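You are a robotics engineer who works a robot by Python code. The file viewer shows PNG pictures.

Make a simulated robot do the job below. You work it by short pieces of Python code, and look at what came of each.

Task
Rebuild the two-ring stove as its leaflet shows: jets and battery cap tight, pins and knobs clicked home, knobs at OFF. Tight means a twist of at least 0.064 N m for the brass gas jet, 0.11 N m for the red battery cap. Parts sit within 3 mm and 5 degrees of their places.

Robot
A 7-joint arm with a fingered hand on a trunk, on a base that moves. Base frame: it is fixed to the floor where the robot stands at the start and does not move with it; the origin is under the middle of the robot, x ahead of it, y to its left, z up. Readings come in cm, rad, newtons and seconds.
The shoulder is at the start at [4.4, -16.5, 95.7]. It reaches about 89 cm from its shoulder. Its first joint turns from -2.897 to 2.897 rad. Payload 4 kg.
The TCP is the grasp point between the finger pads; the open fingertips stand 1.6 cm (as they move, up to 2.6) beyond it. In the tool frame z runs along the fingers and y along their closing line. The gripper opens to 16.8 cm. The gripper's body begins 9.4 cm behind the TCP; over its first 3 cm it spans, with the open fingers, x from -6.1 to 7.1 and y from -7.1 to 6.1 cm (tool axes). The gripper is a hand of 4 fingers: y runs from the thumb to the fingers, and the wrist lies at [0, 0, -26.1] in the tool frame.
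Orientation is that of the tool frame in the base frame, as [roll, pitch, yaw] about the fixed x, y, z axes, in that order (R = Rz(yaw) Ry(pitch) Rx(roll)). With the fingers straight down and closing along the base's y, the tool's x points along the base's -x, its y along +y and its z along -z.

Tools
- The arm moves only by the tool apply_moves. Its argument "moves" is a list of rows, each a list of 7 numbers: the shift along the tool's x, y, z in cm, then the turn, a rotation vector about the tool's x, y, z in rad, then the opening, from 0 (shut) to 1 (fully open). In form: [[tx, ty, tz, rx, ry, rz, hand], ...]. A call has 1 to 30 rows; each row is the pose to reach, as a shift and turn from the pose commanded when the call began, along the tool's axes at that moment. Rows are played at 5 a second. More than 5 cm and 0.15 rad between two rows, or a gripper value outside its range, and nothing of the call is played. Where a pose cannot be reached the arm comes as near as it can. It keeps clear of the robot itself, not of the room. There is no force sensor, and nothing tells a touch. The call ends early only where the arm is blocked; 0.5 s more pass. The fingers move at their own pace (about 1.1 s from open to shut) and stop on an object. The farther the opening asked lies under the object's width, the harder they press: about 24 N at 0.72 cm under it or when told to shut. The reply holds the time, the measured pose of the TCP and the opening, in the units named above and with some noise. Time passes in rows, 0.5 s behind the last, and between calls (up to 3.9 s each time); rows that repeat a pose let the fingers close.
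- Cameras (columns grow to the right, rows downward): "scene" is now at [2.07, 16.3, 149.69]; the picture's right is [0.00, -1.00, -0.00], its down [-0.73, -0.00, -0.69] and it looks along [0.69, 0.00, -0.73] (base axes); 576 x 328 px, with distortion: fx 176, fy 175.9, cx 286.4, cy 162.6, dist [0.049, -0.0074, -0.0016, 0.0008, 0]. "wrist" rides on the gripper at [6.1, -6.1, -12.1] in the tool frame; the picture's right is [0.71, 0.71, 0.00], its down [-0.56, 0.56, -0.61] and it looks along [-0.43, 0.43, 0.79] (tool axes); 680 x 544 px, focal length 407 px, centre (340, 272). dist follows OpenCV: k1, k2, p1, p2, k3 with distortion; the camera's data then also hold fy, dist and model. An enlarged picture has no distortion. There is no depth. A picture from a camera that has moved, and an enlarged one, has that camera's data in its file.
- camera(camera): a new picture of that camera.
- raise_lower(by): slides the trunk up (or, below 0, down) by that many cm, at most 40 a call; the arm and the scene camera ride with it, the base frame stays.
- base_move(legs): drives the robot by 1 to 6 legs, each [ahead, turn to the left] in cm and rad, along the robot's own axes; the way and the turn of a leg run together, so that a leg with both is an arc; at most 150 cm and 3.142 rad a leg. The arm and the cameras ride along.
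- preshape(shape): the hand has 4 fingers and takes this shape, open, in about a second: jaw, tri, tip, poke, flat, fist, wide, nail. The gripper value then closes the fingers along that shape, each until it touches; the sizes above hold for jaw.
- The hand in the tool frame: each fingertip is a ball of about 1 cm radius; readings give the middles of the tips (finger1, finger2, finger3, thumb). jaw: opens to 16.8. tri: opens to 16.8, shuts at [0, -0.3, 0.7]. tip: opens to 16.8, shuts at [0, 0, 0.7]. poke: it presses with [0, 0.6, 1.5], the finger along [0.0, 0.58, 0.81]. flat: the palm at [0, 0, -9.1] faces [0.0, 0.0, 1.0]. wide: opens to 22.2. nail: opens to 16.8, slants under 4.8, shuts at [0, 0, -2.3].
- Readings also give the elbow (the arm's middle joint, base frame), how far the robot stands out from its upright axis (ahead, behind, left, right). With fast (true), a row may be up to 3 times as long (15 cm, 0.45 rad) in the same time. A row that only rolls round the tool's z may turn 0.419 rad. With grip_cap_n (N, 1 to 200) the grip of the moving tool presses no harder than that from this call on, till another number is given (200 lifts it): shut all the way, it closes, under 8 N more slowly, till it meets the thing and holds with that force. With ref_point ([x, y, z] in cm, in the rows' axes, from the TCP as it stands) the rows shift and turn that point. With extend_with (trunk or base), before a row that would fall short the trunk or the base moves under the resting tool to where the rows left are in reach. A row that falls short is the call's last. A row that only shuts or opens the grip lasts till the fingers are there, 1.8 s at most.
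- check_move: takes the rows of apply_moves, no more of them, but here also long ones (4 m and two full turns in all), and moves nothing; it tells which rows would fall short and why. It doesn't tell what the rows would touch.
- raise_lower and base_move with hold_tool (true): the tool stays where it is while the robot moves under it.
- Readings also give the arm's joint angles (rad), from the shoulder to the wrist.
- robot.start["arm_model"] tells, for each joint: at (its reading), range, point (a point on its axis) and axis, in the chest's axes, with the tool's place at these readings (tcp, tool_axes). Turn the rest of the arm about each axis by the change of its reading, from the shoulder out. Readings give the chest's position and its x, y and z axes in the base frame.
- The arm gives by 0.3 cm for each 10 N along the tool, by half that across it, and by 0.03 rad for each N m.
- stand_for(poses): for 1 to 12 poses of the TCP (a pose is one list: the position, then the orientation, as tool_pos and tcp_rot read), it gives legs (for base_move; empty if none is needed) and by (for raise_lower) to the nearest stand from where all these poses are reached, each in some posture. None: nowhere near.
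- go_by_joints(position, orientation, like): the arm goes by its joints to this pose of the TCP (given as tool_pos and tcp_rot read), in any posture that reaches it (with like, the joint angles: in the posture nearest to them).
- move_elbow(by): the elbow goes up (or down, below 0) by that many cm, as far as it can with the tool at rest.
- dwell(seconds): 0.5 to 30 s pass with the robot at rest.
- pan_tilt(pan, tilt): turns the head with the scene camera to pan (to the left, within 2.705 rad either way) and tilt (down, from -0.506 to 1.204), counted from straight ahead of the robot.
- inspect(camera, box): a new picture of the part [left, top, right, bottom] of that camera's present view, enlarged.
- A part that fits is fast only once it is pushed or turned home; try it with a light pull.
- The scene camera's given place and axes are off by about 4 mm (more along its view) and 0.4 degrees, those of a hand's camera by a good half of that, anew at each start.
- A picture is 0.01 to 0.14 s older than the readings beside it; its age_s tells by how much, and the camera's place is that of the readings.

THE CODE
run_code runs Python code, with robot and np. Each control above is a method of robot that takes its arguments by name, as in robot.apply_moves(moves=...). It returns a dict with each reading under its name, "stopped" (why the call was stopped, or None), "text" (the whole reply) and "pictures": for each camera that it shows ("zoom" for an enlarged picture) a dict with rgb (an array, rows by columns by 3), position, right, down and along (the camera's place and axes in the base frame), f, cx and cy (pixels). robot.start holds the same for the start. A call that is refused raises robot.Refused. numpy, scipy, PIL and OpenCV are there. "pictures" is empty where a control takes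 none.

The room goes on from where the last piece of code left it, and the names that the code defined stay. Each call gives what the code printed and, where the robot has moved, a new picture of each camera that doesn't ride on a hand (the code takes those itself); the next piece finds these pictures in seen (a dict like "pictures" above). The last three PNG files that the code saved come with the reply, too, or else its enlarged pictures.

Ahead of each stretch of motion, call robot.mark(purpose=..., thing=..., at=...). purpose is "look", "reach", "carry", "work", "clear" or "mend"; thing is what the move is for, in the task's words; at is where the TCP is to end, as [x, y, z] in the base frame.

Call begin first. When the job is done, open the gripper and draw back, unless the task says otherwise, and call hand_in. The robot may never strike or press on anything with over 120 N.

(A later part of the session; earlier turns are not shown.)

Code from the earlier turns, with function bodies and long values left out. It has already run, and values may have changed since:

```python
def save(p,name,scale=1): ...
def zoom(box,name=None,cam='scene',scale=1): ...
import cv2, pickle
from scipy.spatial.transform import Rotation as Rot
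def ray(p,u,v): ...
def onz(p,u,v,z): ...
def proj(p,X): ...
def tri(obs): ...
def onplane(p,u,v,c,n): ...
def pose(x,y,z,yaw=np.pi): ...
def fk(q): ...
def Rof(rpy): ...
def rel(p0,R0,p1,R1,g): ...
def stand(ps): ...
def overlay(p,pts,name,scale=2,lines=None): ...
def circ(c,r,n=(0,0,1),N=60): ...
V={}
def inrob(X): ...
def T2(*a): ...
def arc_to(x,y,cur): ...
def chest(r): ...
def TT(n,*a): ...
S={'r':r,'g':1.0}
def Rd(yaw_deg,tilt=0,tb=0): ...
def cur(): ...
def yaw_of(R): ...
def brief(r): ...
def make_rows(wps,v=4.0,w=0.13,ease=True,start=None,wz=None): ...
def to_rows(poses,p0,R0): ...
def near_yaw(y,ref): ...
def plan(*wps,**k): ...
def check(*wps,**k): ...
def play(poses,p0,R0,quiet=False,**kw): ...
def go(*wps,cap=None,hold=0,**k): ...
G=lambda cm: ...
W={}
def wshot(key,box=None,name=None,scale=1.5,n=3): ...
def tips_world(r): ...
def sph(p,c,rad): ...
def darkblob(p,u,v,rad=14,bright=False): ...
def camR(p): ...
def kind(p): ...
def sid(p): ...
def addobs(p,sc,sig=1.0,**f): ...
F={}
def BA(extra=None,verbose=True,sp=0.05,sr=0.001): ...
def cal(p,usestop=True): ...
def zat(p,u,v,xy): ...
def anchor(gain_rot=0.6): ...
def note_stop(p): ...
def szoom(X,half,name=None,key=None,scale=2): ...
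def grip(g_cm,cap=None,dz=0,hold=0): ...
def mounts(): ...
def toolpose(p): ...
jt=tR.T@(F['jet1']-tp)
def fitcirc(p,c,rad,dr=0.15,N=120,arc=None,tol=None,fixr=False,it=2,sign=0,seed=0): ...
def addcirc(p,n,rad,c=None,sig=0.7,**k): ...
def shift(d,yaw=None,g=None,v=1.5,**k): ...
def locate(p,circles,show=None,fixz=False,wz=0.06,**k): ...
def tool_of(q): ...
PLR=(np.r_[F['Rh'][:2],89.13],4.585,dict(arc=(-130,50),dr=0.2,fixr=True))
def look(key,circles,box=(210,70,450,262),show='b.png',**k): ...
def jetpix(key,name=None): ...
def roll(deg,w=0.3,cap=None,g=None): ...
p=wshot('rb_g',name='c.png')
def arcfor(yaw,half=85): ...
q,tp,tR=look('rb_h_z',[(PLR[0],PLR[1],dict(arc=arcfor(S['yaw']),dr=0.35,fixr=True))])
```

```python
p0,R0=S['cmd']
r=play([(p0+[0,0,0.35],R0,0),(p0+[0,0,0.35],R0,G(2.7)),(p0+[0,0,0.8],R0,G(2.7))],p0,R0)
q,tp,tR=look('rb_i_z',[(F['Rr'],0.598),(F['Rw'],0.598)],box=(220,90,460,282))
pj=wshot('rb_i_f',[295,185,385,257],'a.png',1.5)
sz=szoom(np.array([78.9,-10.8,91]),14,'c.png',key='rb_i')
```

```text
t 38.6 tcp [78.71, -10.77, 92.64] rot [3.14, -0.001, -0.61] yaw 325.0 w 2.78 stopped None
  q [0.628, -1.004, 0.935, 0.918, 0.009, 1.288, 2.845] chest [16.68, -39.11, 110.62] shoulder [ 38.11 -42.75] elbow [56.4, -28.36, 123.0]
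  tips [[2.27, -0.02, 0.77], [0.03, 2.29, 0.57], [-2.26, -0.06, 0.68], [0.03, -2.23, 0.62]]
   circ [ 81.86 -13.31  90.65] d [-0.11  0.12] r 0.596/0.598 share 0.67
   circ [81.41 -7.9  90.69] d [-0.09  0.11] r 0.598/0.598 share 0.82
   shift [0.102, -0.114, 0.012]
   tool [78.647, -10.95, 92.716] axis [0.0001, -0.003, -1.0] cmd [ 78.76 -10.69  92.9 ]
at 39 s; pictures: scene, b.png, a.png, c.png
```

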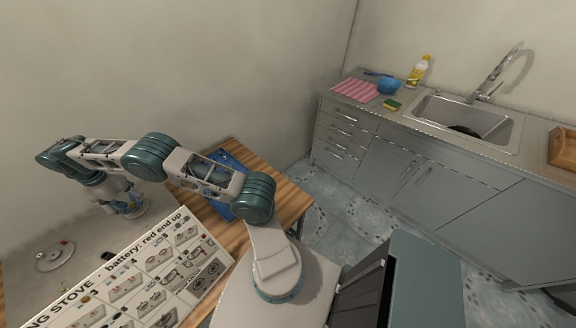

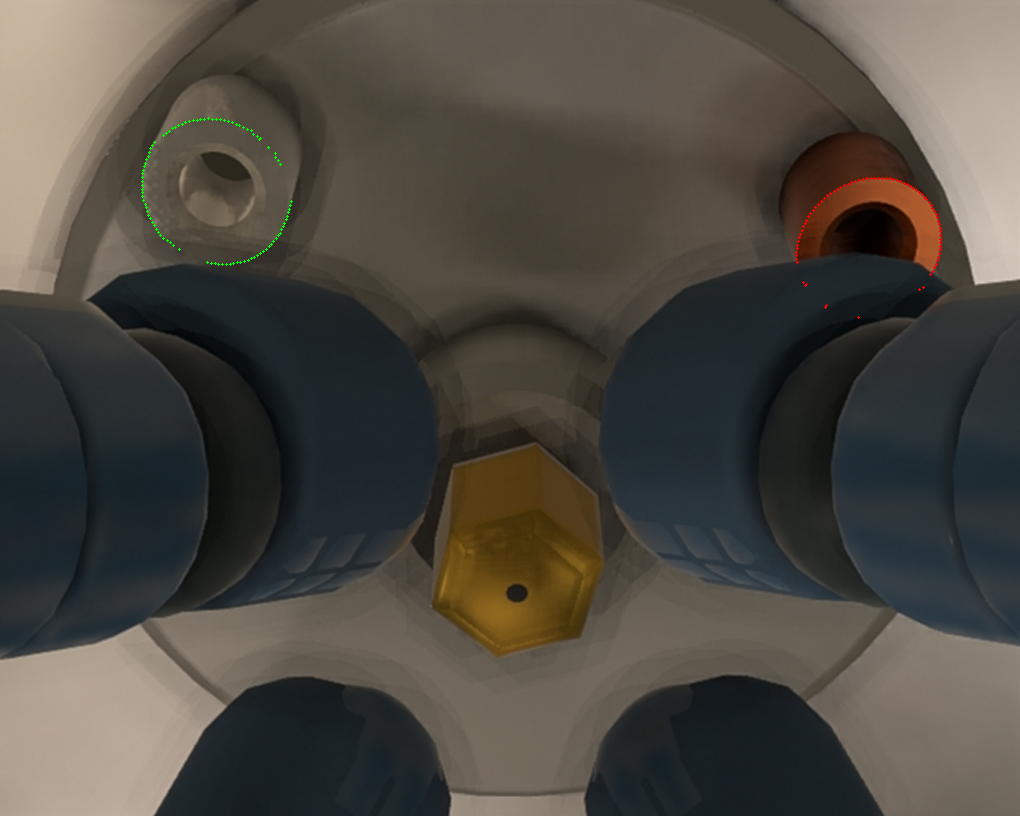

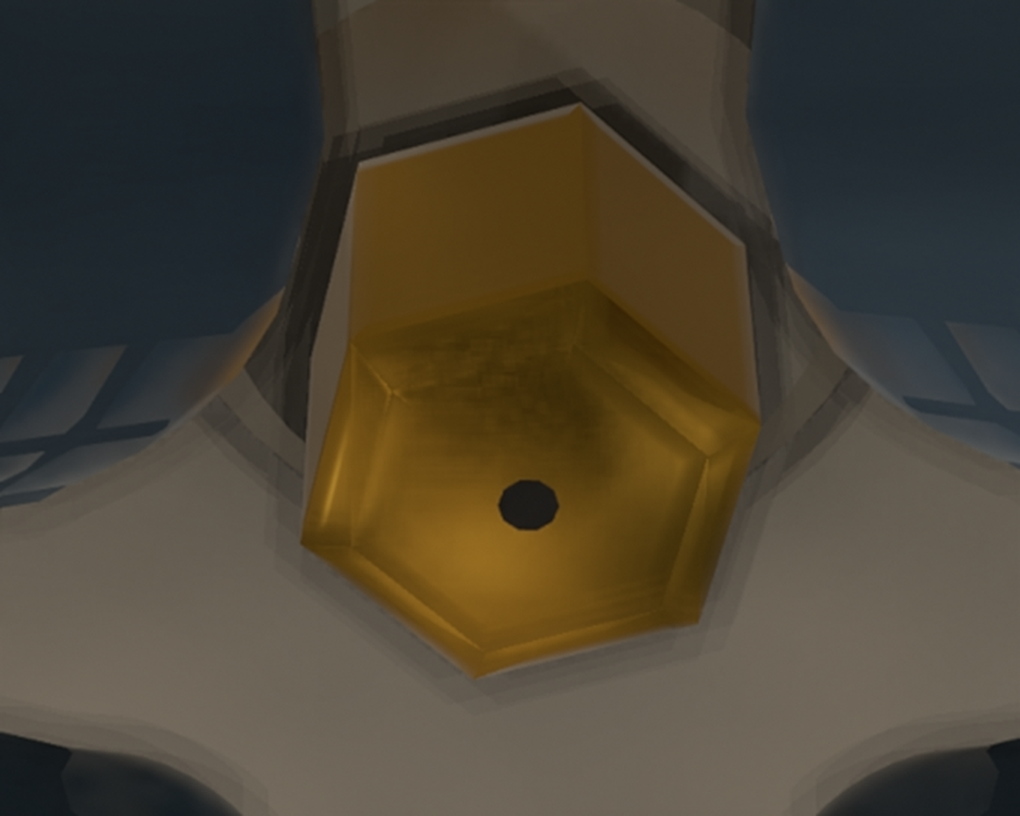

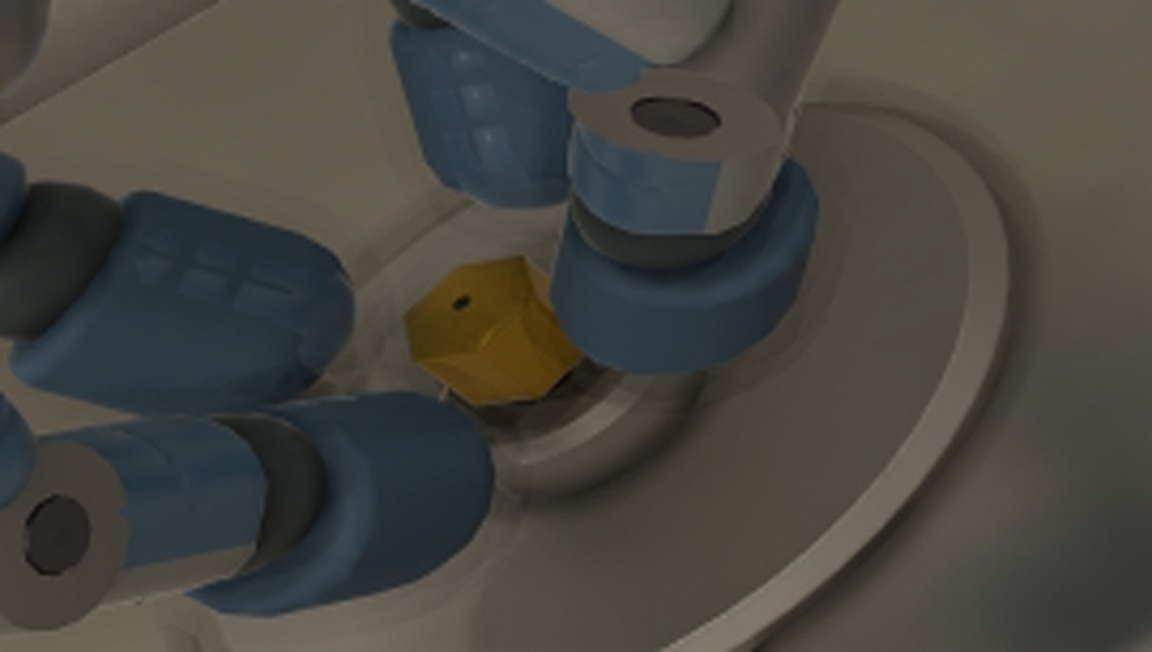

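```python
def samepose(p,q):
    p=dict(p)
    for k in ('position','right','down','along'): p[k]=q[k]
    return p
pq_=samepose(pj,q)
def hexinfo(pq_,hole,corners_top,corners_bot,xy,sc=1.5):
    zt=zat(pq_,hole[0]/sc,hole[1]/sc,xy);print('top z if on axis %.2f'%zt,'lateral',(onz(pq_,hole[0]/sc,hole[1]/sc,zt)[:2]-xy[:2]).round(3))
    cs=np.array([onz(pq_,u/sc,v/sc,zt-0.12) for u,v in corners_top]);c=cs.mean(0) if len(cs)==6 else np.r_[xy[:2],0]
    an=np.degrees(np.arctan2(cs[:,1]-c[1],cs[:,0]-c[0]));print('r',np.linalg.norm(cs[:,:2]-c[:2],axis=1).round(3),'corner angles mod 60',(an%60).round(1))
    for i,(u,v) in corners_bot: print('bottom z',zat(pq_,u/sc,v/sc,cs[i]).round(2))
hexinfo(pq_,(528,505),[(590,280),(760,421),(699,623),(479,677),(302,542),(352,343)],[(0,(581,103)),(5,(359,163)),(1,(744,245))],F['Rh'])
addobs(V['rb_b'],2,1.5,Rh=(685,436),Rw=(417,438),Rr=(800,205))
cs_=cal(V['rb_i']);print(zat(cs_,461/2,302/2,F['Rh']))
overlay(cs_,[circ(F['Rh'],1.1),circ(PLR[0],4.585),circ(F['Rh']+[0,0,1.25],0.78)],'a.png',2)
```

```text
top z if on axis 92.11 lateral [ 0.   -0.01]
r [0.78 0.77 0.78 0.78 0.78 0.77] corner angles mod 60 [55.7 57.4 55.6 56.9 56.  56.7]
bottom z 90.8
bottom z 90.8
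bottom z 90.84
92.07552204706153
at 39 s; pictures: a.png
```

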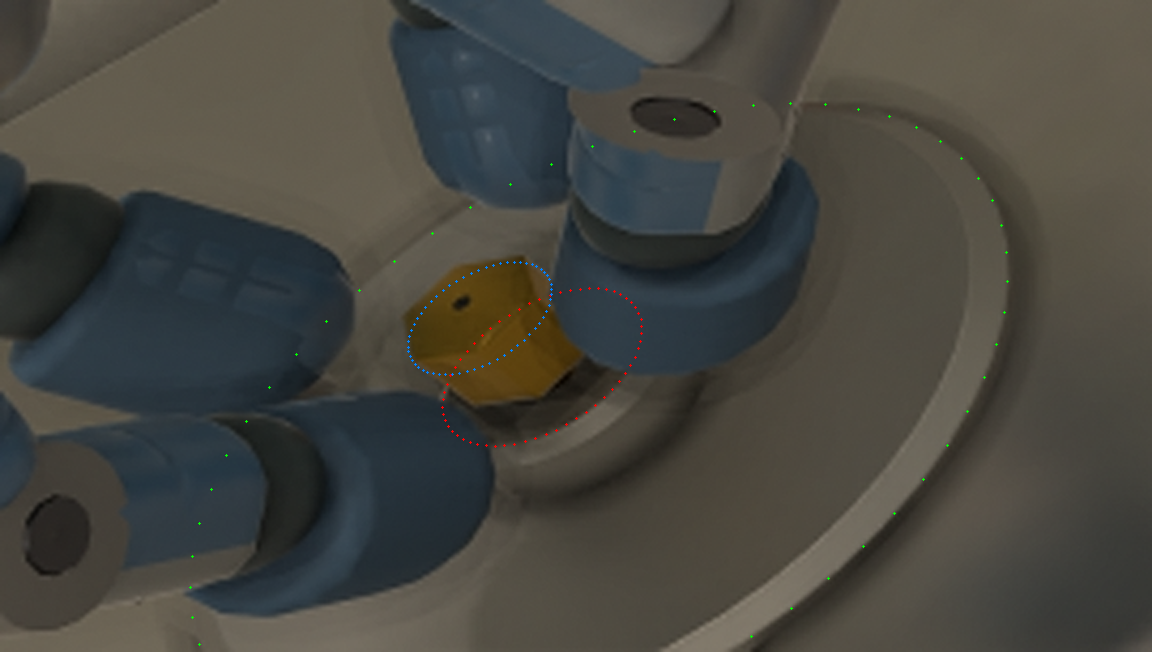

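```python
def seq(steps,cap=None,quiet=False):
    """steps: ('d',[dx,dy,dz]) world shift, ('r',deg) clockwise roll, ('g',cm) opening, ('h',n) hold; all in as few calls as may be"""
    p0,R0=S['cmd'];p=p0.copy();a=0.0;g=S['g'];L=[]
    for k,v,*o in steps:
        if k=='d':
            v=np.array(v,float);n=max(1,int(np.ceil(np.linalg.norm(v)/(o[0] if o else 1.5))))
            for i in range(n): L.append((p+v*(i+1)/n,a,g))
            p=p+v
        elif k=='r':
            n=max(1,int(np.ceil(abs(np.radians(v))/(o[0] if o else 0.3))))
            for i in range(n): L.append((p.copy(),a+np.radians(v)*(i+1)/n,g))
            a+=np.radians(v)
        elif k=='g': g=G(v);L.append((p.copy(),a,g))
        elif k=='h': L+=[(p.copy(),a,g)]*v
    pb,ab=p0,0.0
    while L:
        part,L=L[:30],L[30:];Rb=R0@Rot.from_rotvec([0,0,ab]).as_matrix()
        rows=[[float(x) for x in Rb.T@(q-pb)]+[0.0,0.0,float(aa-ab),float(gg)] for q,aa,gg in part]
        r=robot.apply_moves(moves=rows,**({'grip_cap_n':cap} if cap else {}));S['r']=r
        pb,ab,S['g']=part[-1]
        if r['stopped'] or 'short' in r['text']: print('!!',r['text']);break
    S['cmd']=(pb,R0@Rot.from_rotvec([0,0,ab]).as_matrix());S['yaw']-=np.degrees(ab)
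    if not quiet: brief(r)
    return r
r=seq([('d',[0.2,0.12,0]),('r',-330,0.41),('d',[0,0,-0.3])])
q,tp,tR=look('rb_j_z',[(F['Rr'],0.598),(PLR[0],PLR[1],dict(arc=arcfor(S['yaw']),dr=0.3,fixr=True))],box=(220,70,460,262))
print(tp-F['Rh'])
```

```text
t 42.3 tcp [79.21, -10.57, 92.29] rot [3.139, 0.001, -1.131] yaw 295.2 w 2.78 stopped None
  q [0.705, -1.087, 1.056, 0.702, -0.007, 1.388, -2.896] chest [16.64, -39.2, 110.43] shoulder [ 37.61 -44.04] elbow [56.82, -28.54, 119.91]
  tips [[2.27, -0.02, 0.77], [0.03, 2.29, 0.57], [-2.26, -0.06, 0.68], [0.03, -2.23, 0.62]]
   circ [ 81.86 -13.31  90.65] d [-0.1  0.1] r 0.597/0.598 share 1.01
   circ [ 78.92 -10.81  89.13] d [-0.09  0.09] r 4.588/4.585 share 0.78
   shift [0.087, -0.098, -0.03]
   tool [79.0, -10.625, 92.413] axis [-0.004, -0.0032, -1.0] cmd [ 78.96 -10.57  92.6 ]
[0.08 0.18 1.96]
at 42 s; pictures: scene, b.png
```

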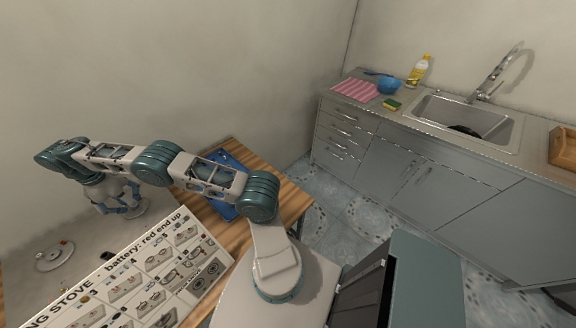

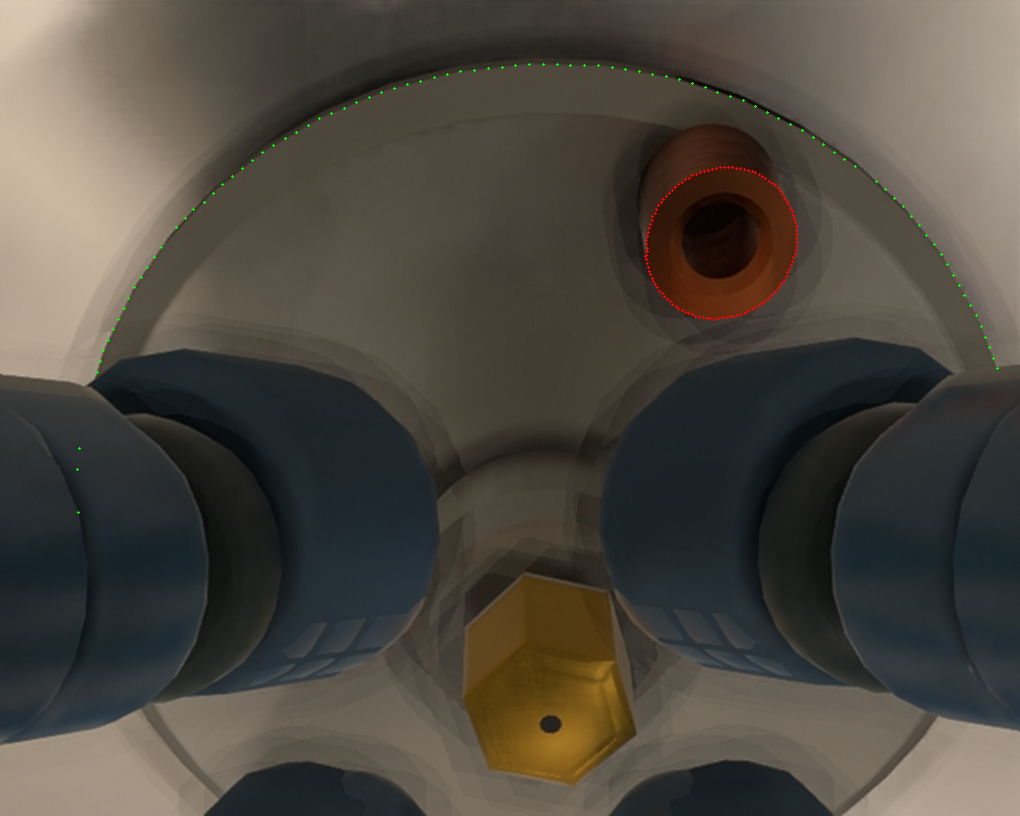

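```python
r=seq([('d',[-0.1,-0.18,0]),('g',0),('d',[0,0,-0.3]),('r',165)],cap=10)
q,tp,tR=look('rb_k_z',[(PLR[0],PLR[1],dict(arc=arcfor(S['yaw']),dr=0.3,fixr=True))],box=(220,70,460,262))
print(tp-F['Rh'])
pj=jetpix('rb_k_f','a.png');
```

```text
t 46.3 tcp [79.03, -10.86, 92.14] rot [-3.134, 0.002, 2.259] yaw 129.4 w 1.09 stopped None
  q [0.698, -1.079, 1.035, 0.766, 0.0, 1.349, -0.014] chest [16.64, -39.21, 110.75] shoulder [ 37.66 -43.94] elbow [56.63, -28.54, 121.32]
  tips [[1.52, -0.02, 0.7], [0.04, 1.69, 0.63], [-1.3, -0.03, 0.57], [-0.02, -1.35, 0.6]]
   circ [ 78.92 -10.81  89.13] d [-0.14  0.01] r 4.576/4.585 share 0.86
   shift [0.125, -0.005, 0.055]
   tool [78.988, -10.867, 92.157] axis [-0.006, -0.0038, -1.0] cmd [ 78.86 -10.75  92.3 ]
[ 0.07 -0.06  1.7 ]
   jet pixel 374.5 361.7
at 46 s; pictures: scene, b.png, a.png
```

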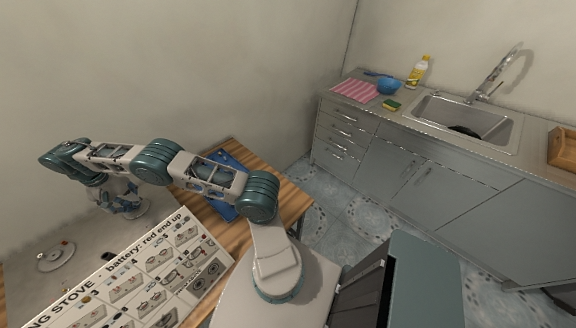

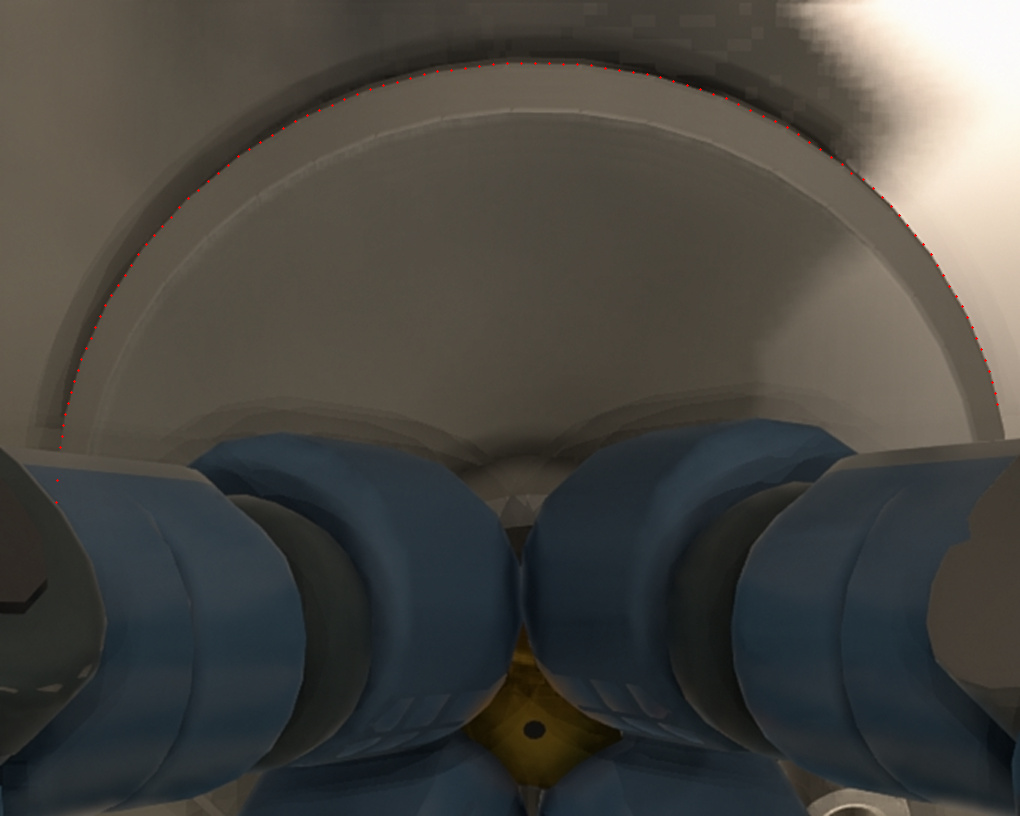

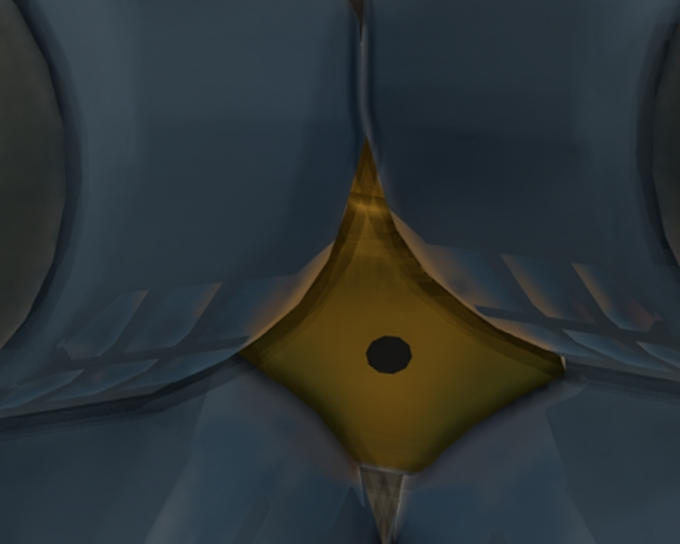

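```python
def jetstate(pj,q,u0=370,v0=360,hole=None):
    hole=F['Rh'] if hole is None else hole
    g=cv2.GaussianBlur(pj['rgb'].astype(np.float32),(0,0),2);yel=g[...,0]-g[...,2]
    m=(yel>8).astype(np.uint8);n,lab,st,cen=cv2.connectedComponentsWithStats(1-m)
    c=[i for i in range(1,n) if 300<st[i,4]<4000];i=min(c,key=lambda i:np.hypot(cen[i,0]-u0,cen[i,1]-v0))
    pq_=samepose(pj,q);z=zat(pq_,*cen[i],hole);print('   jet px',cen[i].round(1),'top above boss %.2f'%(z-hole[2]),'lateral',(onz(pq_,*cen[i],z)-hole)[:2].round(2));return z
jetstate(pj,q)
r=seq([('d',[0,0,-0.1]),('r',165)],cap=10)
q,tp,tR=look('rb_l_z',[(F['Rr'],0.598),(F['Rw'],0.598)],box=(220,70,460,262))
print(tp-F['Rh'])
pj=jetpix('rb_l_f','a.png');jetstate(pj,q)
```

```text
jet px [388.5 354.3] top above boss 1.57 lateral [0.   0.01]
t 49.0 tcp [78.89, -10.7, 92.06] rot [3.142, 0.003, -0.615] yaw 324.8 w 1.18 stopped None
  q [0.625, -0.995, 0.955, 0.894, -0.005, 1.293, 2.857] chest [16.56, -39.13, 110.39] shoulder [ 38.01 -42.73] elbow [56.38, -28.3, 122.36]
  tips [[1.39, 0.01, 0.71], [0.04, 1.69, 0.63], [-1.3, -0.03, 0.57], [0.06, -1.32, 0.62]]
   circ [ 81.86 -13.31  90.65] d [-0.04  0.14] r 0.603/0.598 share 0.88
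   circ [81.41 -7.9  90.69] d [-0.01  0.15] r 0.599/0.598 share 0.82
   shift [0.017, -0.152, -0.017]
   tool [78.873, -10.747, 92.139] axis [-0.0019, 0.0002, -1.0] cmd [ 78.86 -10.75  92.2 ]
[-0.04  0.06  1.69]
   jet pixel 373.7 369.9
   jet px [393.5 363.3] top above boss 1.56 lateral [ 0.   -0.02]
at 49 s; pictures: scene, b.png, a.png
```

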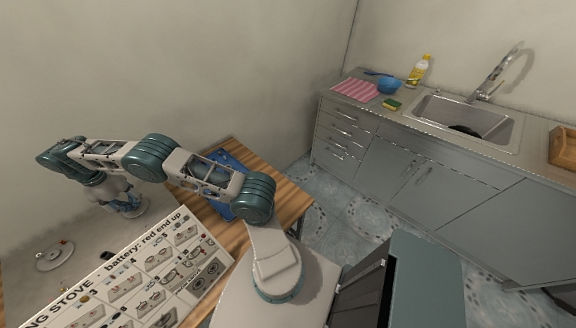

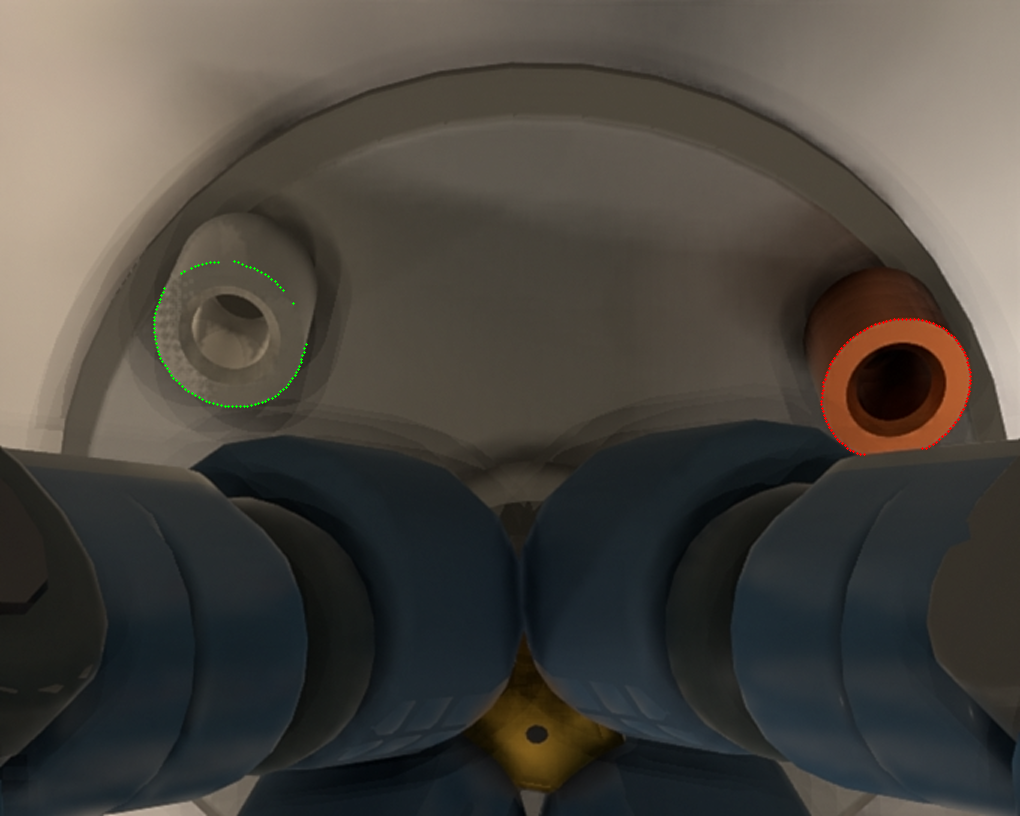

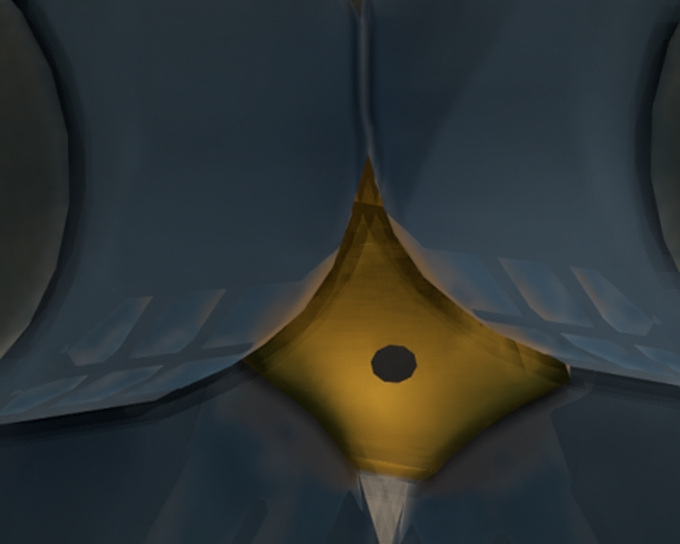

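```python
import io,contextlib
def quiet(f,*a,**k):
    with contextlib.redirect_stdout(io.StringIO()): return f(*a,**k)
for kz,kf,cs in [('rb_e','rb_e_f',[(F['Rr'],0.598),PLR]),('rb_f','rb_f_f',[(F['Rr'],0.598),PLR]),('rb_g_z','rb_g_f',[(PLR[0],PLR[1],dict(arc=(70,240),dr=0.35,fixr=True))]),('rb_h_z','rb_h_f',[(F['Rr'],0.598),(F['Rw'],0.598)]),('rb_l_z','rb_l_f',[(F['Rr'],0.598),(F['Rw'],0.598)])]:
    qq=quiet(locate,W[kz],cs,dr=0.25);print(kz,tool_of(qq)[0]);jetstate(W[kf],qq)
def leafpt(s,t): # s along the width from the left, t up, both 0..1
    BL=np.array([31.2,12.6,80.5]);BR=np.array([36.9,-29.3,80.5]);TL=np.array([46.3,14.7,106.9])
    return BL+s*(BR-BL)+t*(TL-BL)
szoom(leafpt(0.37,0.86),8,'a.png');szoom(leafpt(0.5,0.73),18,'b.png')
q_=cal(W['j1f_f']);
for z in (82.1,82.3):
    print(fitcirc(q_,np.r_[F['post1'][:2],z],0.7,dr=0.1,arc=(-150,-10))[:3],fitcirc(q_,np.r_[F['post1'][:2],z],0.43,dr=0.08)[:3])
print(F['jet1'])
```

```text
rb_e [ 78.83 -10.82  92.22]
   jet px [360.2 361.9] top above boss 1.67 lateral [-0. -0.]
rb_f [ 78.83 -10.83  92.2 ]
   jet px [359.1 365.8] top above boss 1.67 lateral [-0. -0.]
rb_g_z [ 79.   -10.75  92.17]
   jet px [354.5 368. ] top above boss 1.65 lateral [0. 0.]
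rb_h_z [ 78.67 -10.8   91.58]
   jet px [360.9 369.3] top above boss 1.35 lateral [-0.02  0.1 ]
rb_l_z [ 78.87 -10.75  92.14]
   jet px [393.5 363.3] top above boss 1.56 lateral [ 0.   -0.02]
(array([ 91.1 , -47.59,  82.1 ]), np.float64(0.707316067469043), np.float64(0.9333333333333333)) (array([ 91.05, -47.59,  82.1 ]), np.float64(0.40289695553950555), np.float64(0.7083333333333334))
(array([ 91.08, -47.68,  82.3 ]), np.float64(0.7009995208418162), np.float64(0.9333333333333333)) (array([ 91.03, -47.68,  82.3 ]), np.float64(0.3997124674239152), np.float64(0.75))
[ 91.12 -47.63  83.58]
at 49 s; pictures: a.png, b.png
```

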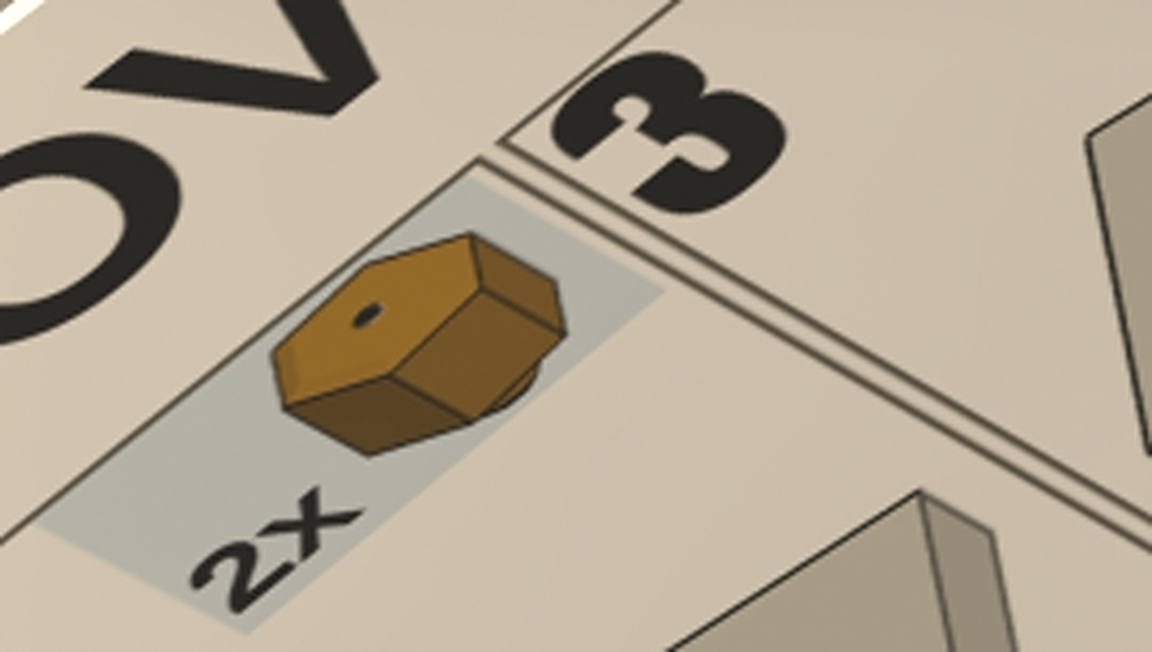

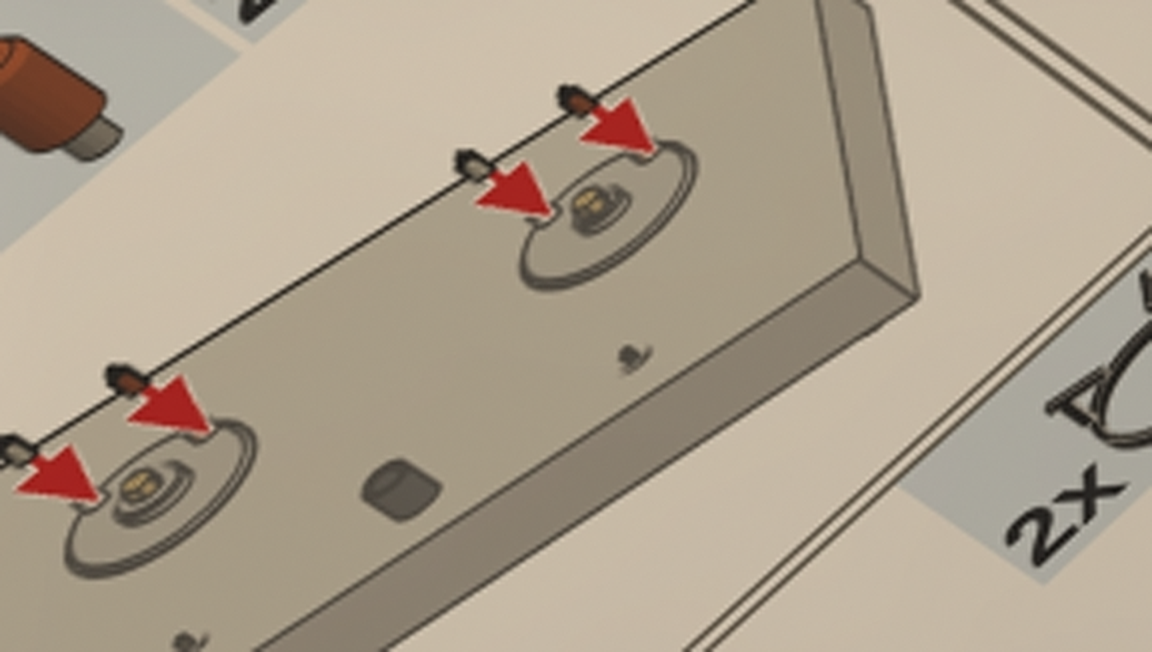

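```python
r=seq([('d',[0,0,0.55])],cap=10)
q,tp,tR=look('rb_m_z',[(F['Rr'],0.598),(F['Rw'],0.598)],box=(220,70,460,262))
print(tp-F['Rh'])
pj=jetpix('rb_m_f','a.png');jetstate(pj,q)
```

```text
t 49.7 tcp [78.99, -10.7, 92.22] rot [3.137, 0.004, -0.611] yaw 325.0 w 1.14 stopped None
  q [0.62, -0.99, 0.953, 0.894, -0.005, 1.3, 2.852] chest [16.77, -39.09, 110.37] shoulder [ 38.24 -42.61] elbow [56.69, -28.43, 122.55]
  tips [[1.39, 0.01, 0.71], [0.0, 1.5, 0.67], [-1.3, -0.03, 0.57], [0.06, -1.32, 0.62]]
   circ [ 81.86 -13.31  90.65] d [-0.03  0.09] r 0.604/0.598 share 0.91
   circ [81.41 -7.9  90.69] d [-0.01  0.12] r 0.601/0.598 share 0.87
   shift [-0.005, -0.111, -0.055]
   tool [78.887, -10.75, 92.234] axis [-0.0054, -0.002, -1.0] cmd [ 78.86 -10.75  92.75]
[-0.03  0.06  1.78]
   jet pixel 360.6 369.4
   jet px [392.3 353.2] top above boss 1.56 lateral [ 0.   -0.02]
at 50 s; pictures: scene, b.png, a.png
```

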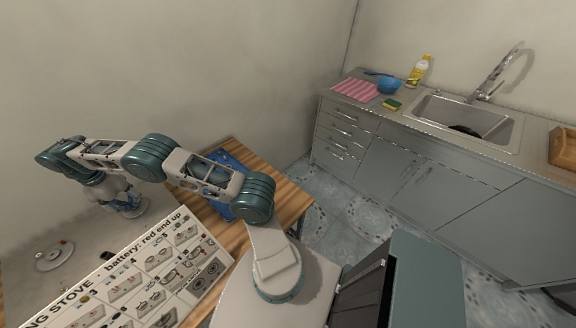

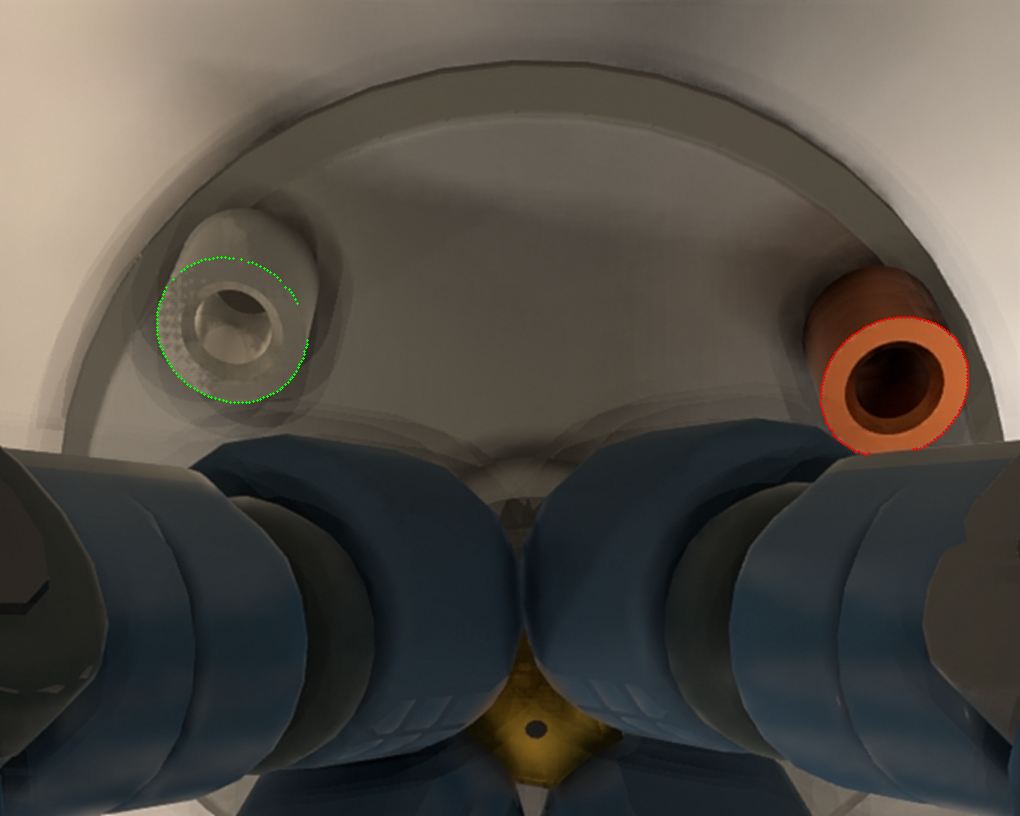

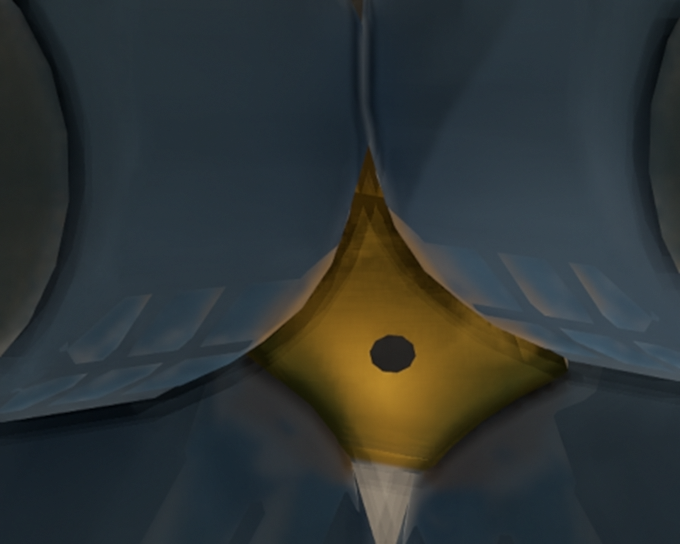

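```python
r=seq([('d',[0,0,-0.15]),('g',2.7),('r',-330,0.41),('d',[0,0,-0.2]),('g',0)],cap=10,quiet=True)
pj=jetpix('rb_n_f','c.png')
r=seq([('r',330)],cap=10)
q,tp,tR=look('rb_o_z',[(F['Rr'],0.598),(F['Rw'],0.598)],box=(220,70,460,262))
print(tp-F['Rh'])
pj=jetpix('rb_o_f','a.png');jetstate(pj,q)
```

```text
jet pixel 371.5 354.3
t 60.3 tcp [78.96, -10.62, 91.98] rot [3.141, 0.001, -0.613] yaw 324.9 w 0.94 stopped None
  q [0.634, -1.002, 0.965, 0.895, -0.009, 1.283, 2.857] chest [16.58, -39.29, 110.81] shoulder [ 37.98 -43.03] elbow [56.7, -28.23, 123.0]
  tips [[1.46, -0.04, 0.71], [0.07, 1.5, 0.72], [-1.4, -0.02, 0.72], [0.0, -1.18, 0.67]]
   circ [ 81.86 -13.31  90.65] d [-0.05  0.14] r 0.596/0.598 share 0.76
   circ [81.41 -7.9  90.69] d [-0.03  0.11] r 0.594/0.598 share 0.82
   shift [0.072, -0.114, 0.084]
   tool [78.927, -10.796, 92.109] axis [-0.0021, 0.0016, -1.0] cmd [ 78.86 -10.75  92.4 ]
[0.01 0.01 1.66]
   jet pixel 369.6 357.1
   jet px [379.3 364.2] top above boss 1.47 lateral [ 0.   -0.01]
at 60 s; pictures: scene, c.png, b.png, a.png
```

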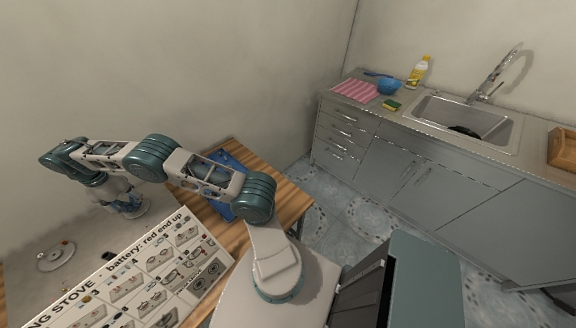

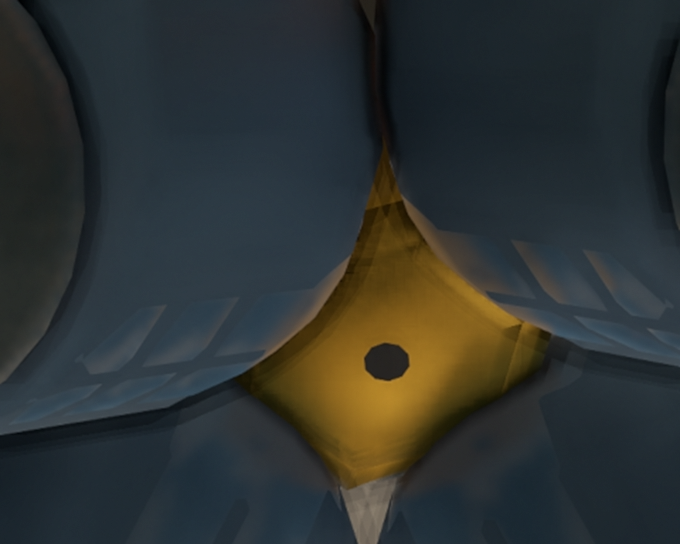

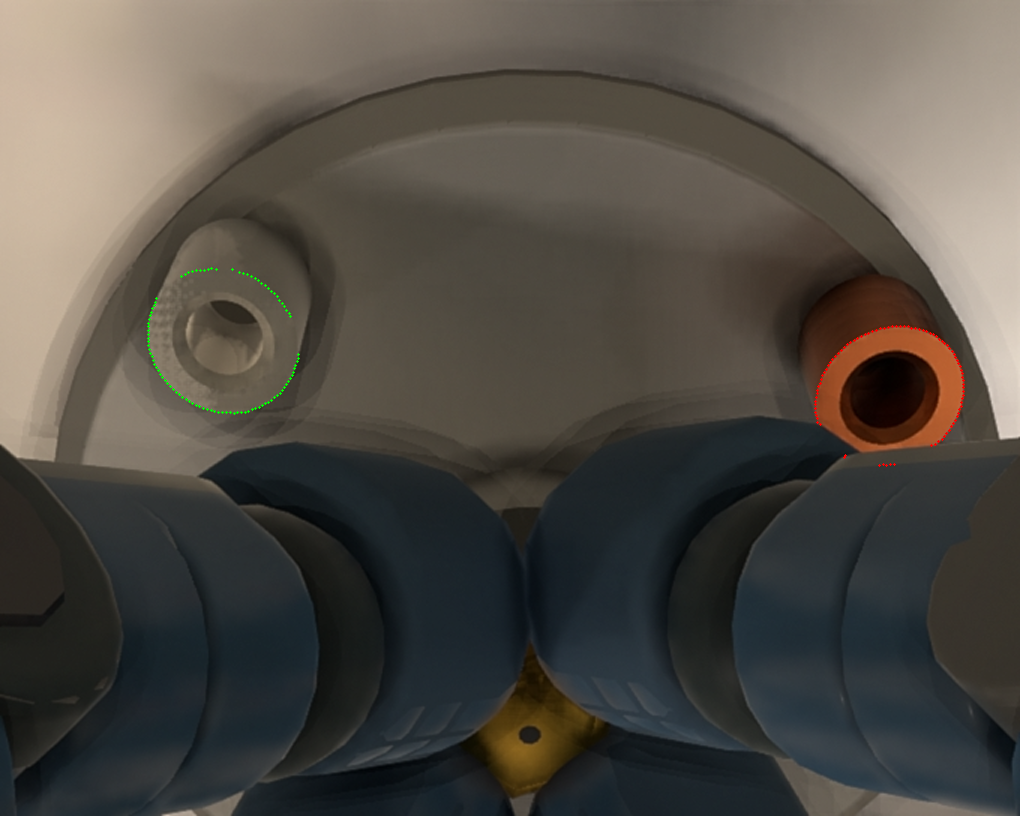

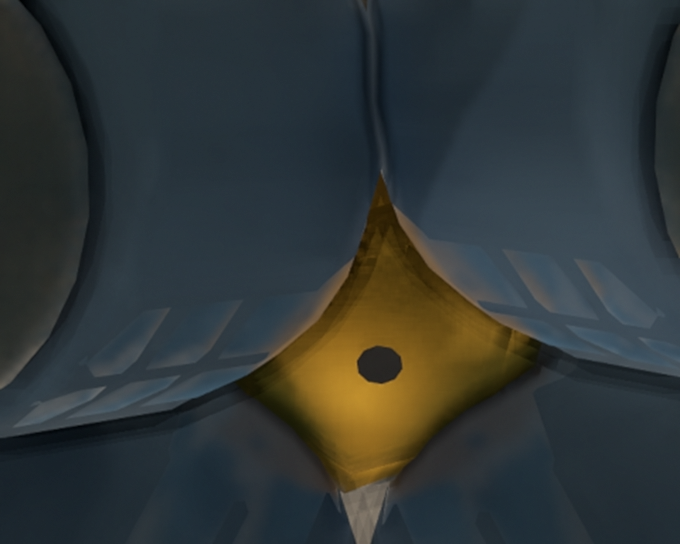

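```python
r=seq([('g',2.7),('d',[0,0,0.25]),('r',-330,0.41),('d',[0,0,-0.25]),('g',0)],cap=10,quiet=True)
pj=jetpix('rb_p_f','c.png')
r=seq([('r',330)],cap=10)
q,tp,tR=look('rb_q_z',[(F['Rr'],0.598),(F['Rw'],0.598)],box=(220,70,460,262))
print(tp-F['Rh'])
pj=jetpix('rb_q_f','a.png');jetstate(pj,q)
```

```text
jet pixel 351.5 357.5
t 70.9 tcp [78.94, -10.61, 92.1] rot [3.136, 0.005, -0.616] yaw 324.7 w 0.78 stopped None
  q [0.613, -0.979, 0.948, 0.904, -0.009, 1.297, 2.857] chest [16.56, -39.15, 110.26] shoulder [ 38.07 -42.56] elbow [56.86, -28.36, 122.61]
  tips [[1.48, -0.03, 0.7], [-0.06, 1.47, 0.8], [-1.28, -0.05, 0.67], [0.03, -1.37, 0.64]]
   circ [ 81.86 -13.31  90.65] d [0.12 0.24] r 0.595/0.598 share 1.00
   circ [81.41 -7.9  90.69] d [0.16 0.19] r 0.592/0.598 share 0.87
   shift [-0.087, -0.203, 0.135]
   tool [78.852, -10.813, 92.204] axis [-0.0041, -0.0026, -1.0] cmd [ 78.86 -10.75  92.4 ]
[-0.07 -0.    1.75]
   jet pixel 348.0 360.5
   jet px [376.6 323.6] top above boss 1.37 lateral [ 0.   -0.01]
at 71 s; pictures: scene, c.png, b.png, a.png
```

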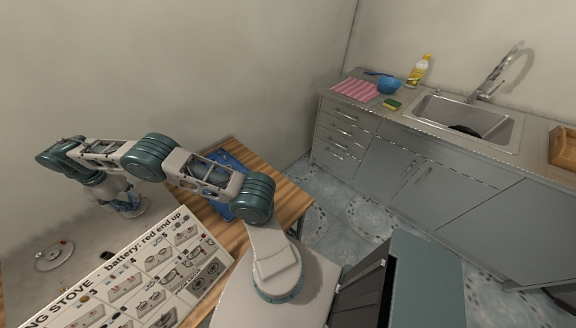

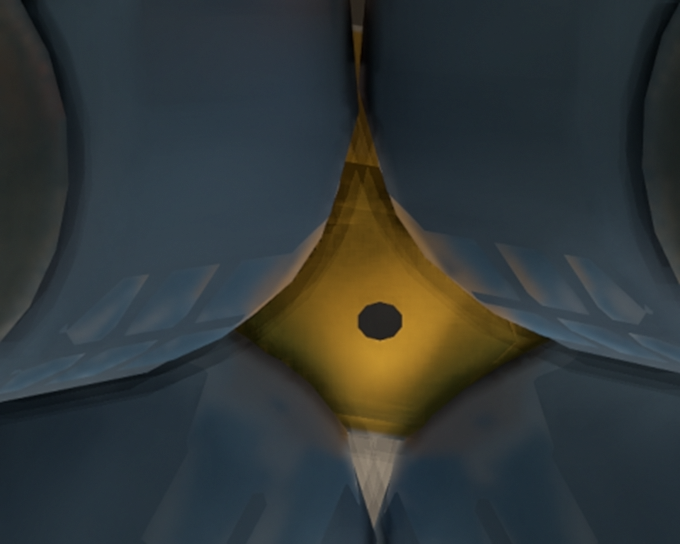

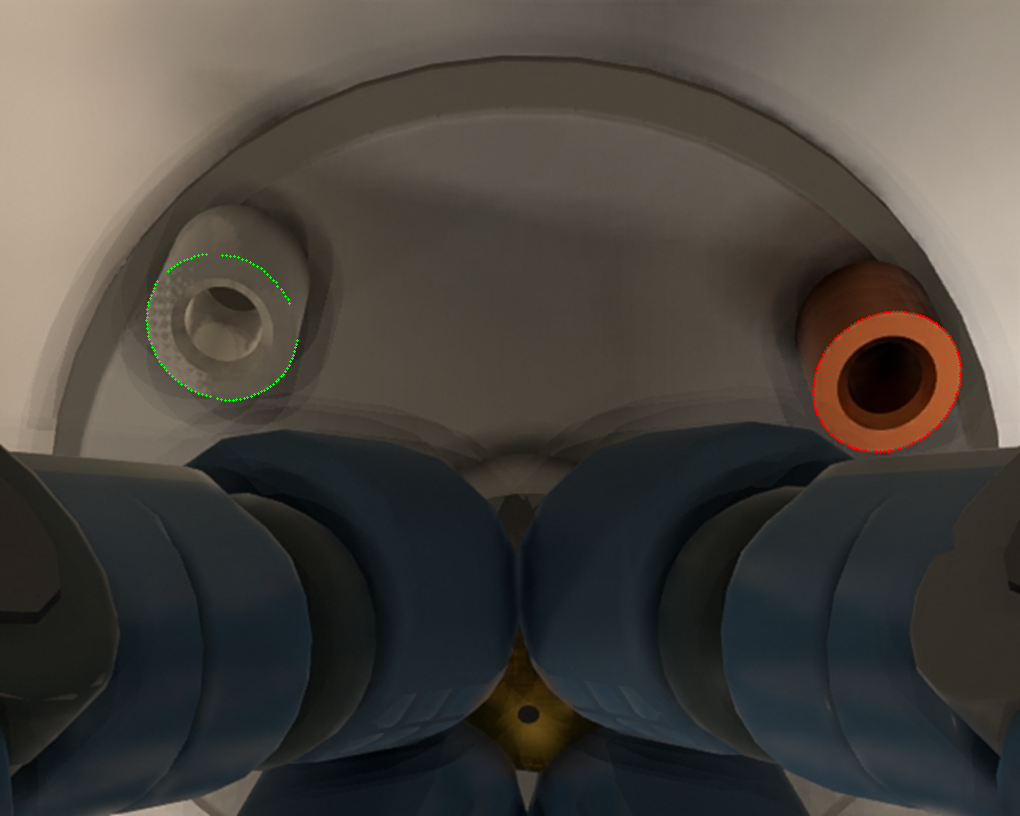

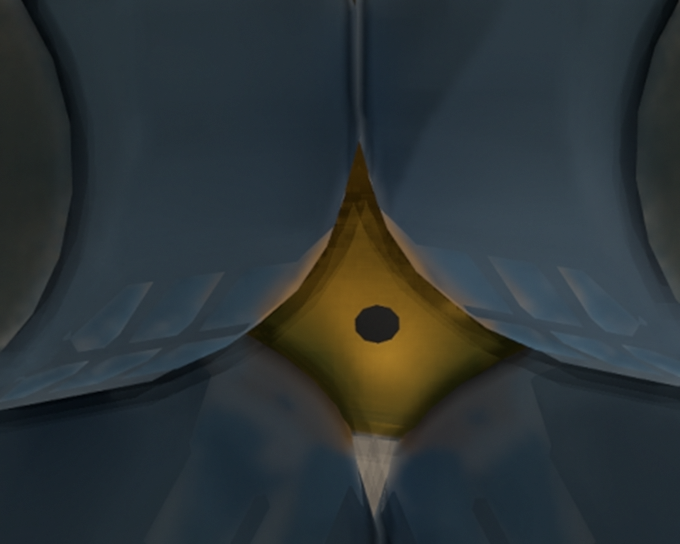

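```python
r=seq([('g',2.7),('d',[0,0,0.2]),('r',-330,0.41),('d',[0,0,-0.4]),('g',0)],cap=15,quiet=True)
pj=jetpix('rb_r_f','c.png')
r=seq([('r',290)],cap=15)
q,tp,tR=look('rb_s_z',[(F['Rw'],0.598),(PLR[0],PLR[1],dict(arc=arcfor(S['yaw']),dr=0.3,fixr=True))],box=(220,70,460,262))
print(tp-F['Rh'])
pj=jetpix('rb_s_f','a.png');jetstate(pj,q)
```

```text
jet pixel 367.2 348.0
t 80.6 tcp [79.07, -10.77, 92.58] rot [3.138, -0.001, 0.085] yaw 4.9 w 0.86 stopped None
  q [0.66, -1.037, 0.997, 0.824, 0.016, 1.323, 2.145] chest [16.64, -39.2, 110.98] shoulder [ 37.9  -43.34] elbow [56.45, -28.38, 122.08]
  tips [[1.18, -0.01, 0.57], [-0.04, 1.02, 0.53], [-1.23, 0.01, 0.61], [-0.01, -1.09, 0.47]]
   circ [81.41 -7.9  90.69] d [0.01 0.12] r 0.599/0.598 share 0.93
   circ [ 78.92 -10.81  89.13] d [-0.01  0.09] r 4.593/4.585 share 0.93
   shift [0.002, -0.103, 0.024]
   tool [79.118, -10.924, 92.581] axis [0.0022, -0.0044, -1.0] cmd [ 78.86 -10.75  92.2 ]
[ 0.2  -0.11  2.13]
   jet pixel 336.2 382.7
Traceback (most recent call last):
  File "code55", line 6, in <module>
    pj=jetpix('rb_s_f','a.png');jetstate(pj,q)
                                ~~~~~~~~^^^^^^
  File "code50", line 5, in jetstate
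    c=[i for i in range(1,n) if 300<st[i,4]<4000];i=min(c,key=lambda i:np.hypot(cen[i,0]-u0,cen[i,1]-v0))
                                                    ~~~^^^^^^^^^^^^^^^^^^^^^^^^^^^^^^^^^^^^^^^^^^^^^^^^^^
ValueError: min() iterable argument is empty
at 81 s; pictures: scene, c.png, b.png, a.png
```

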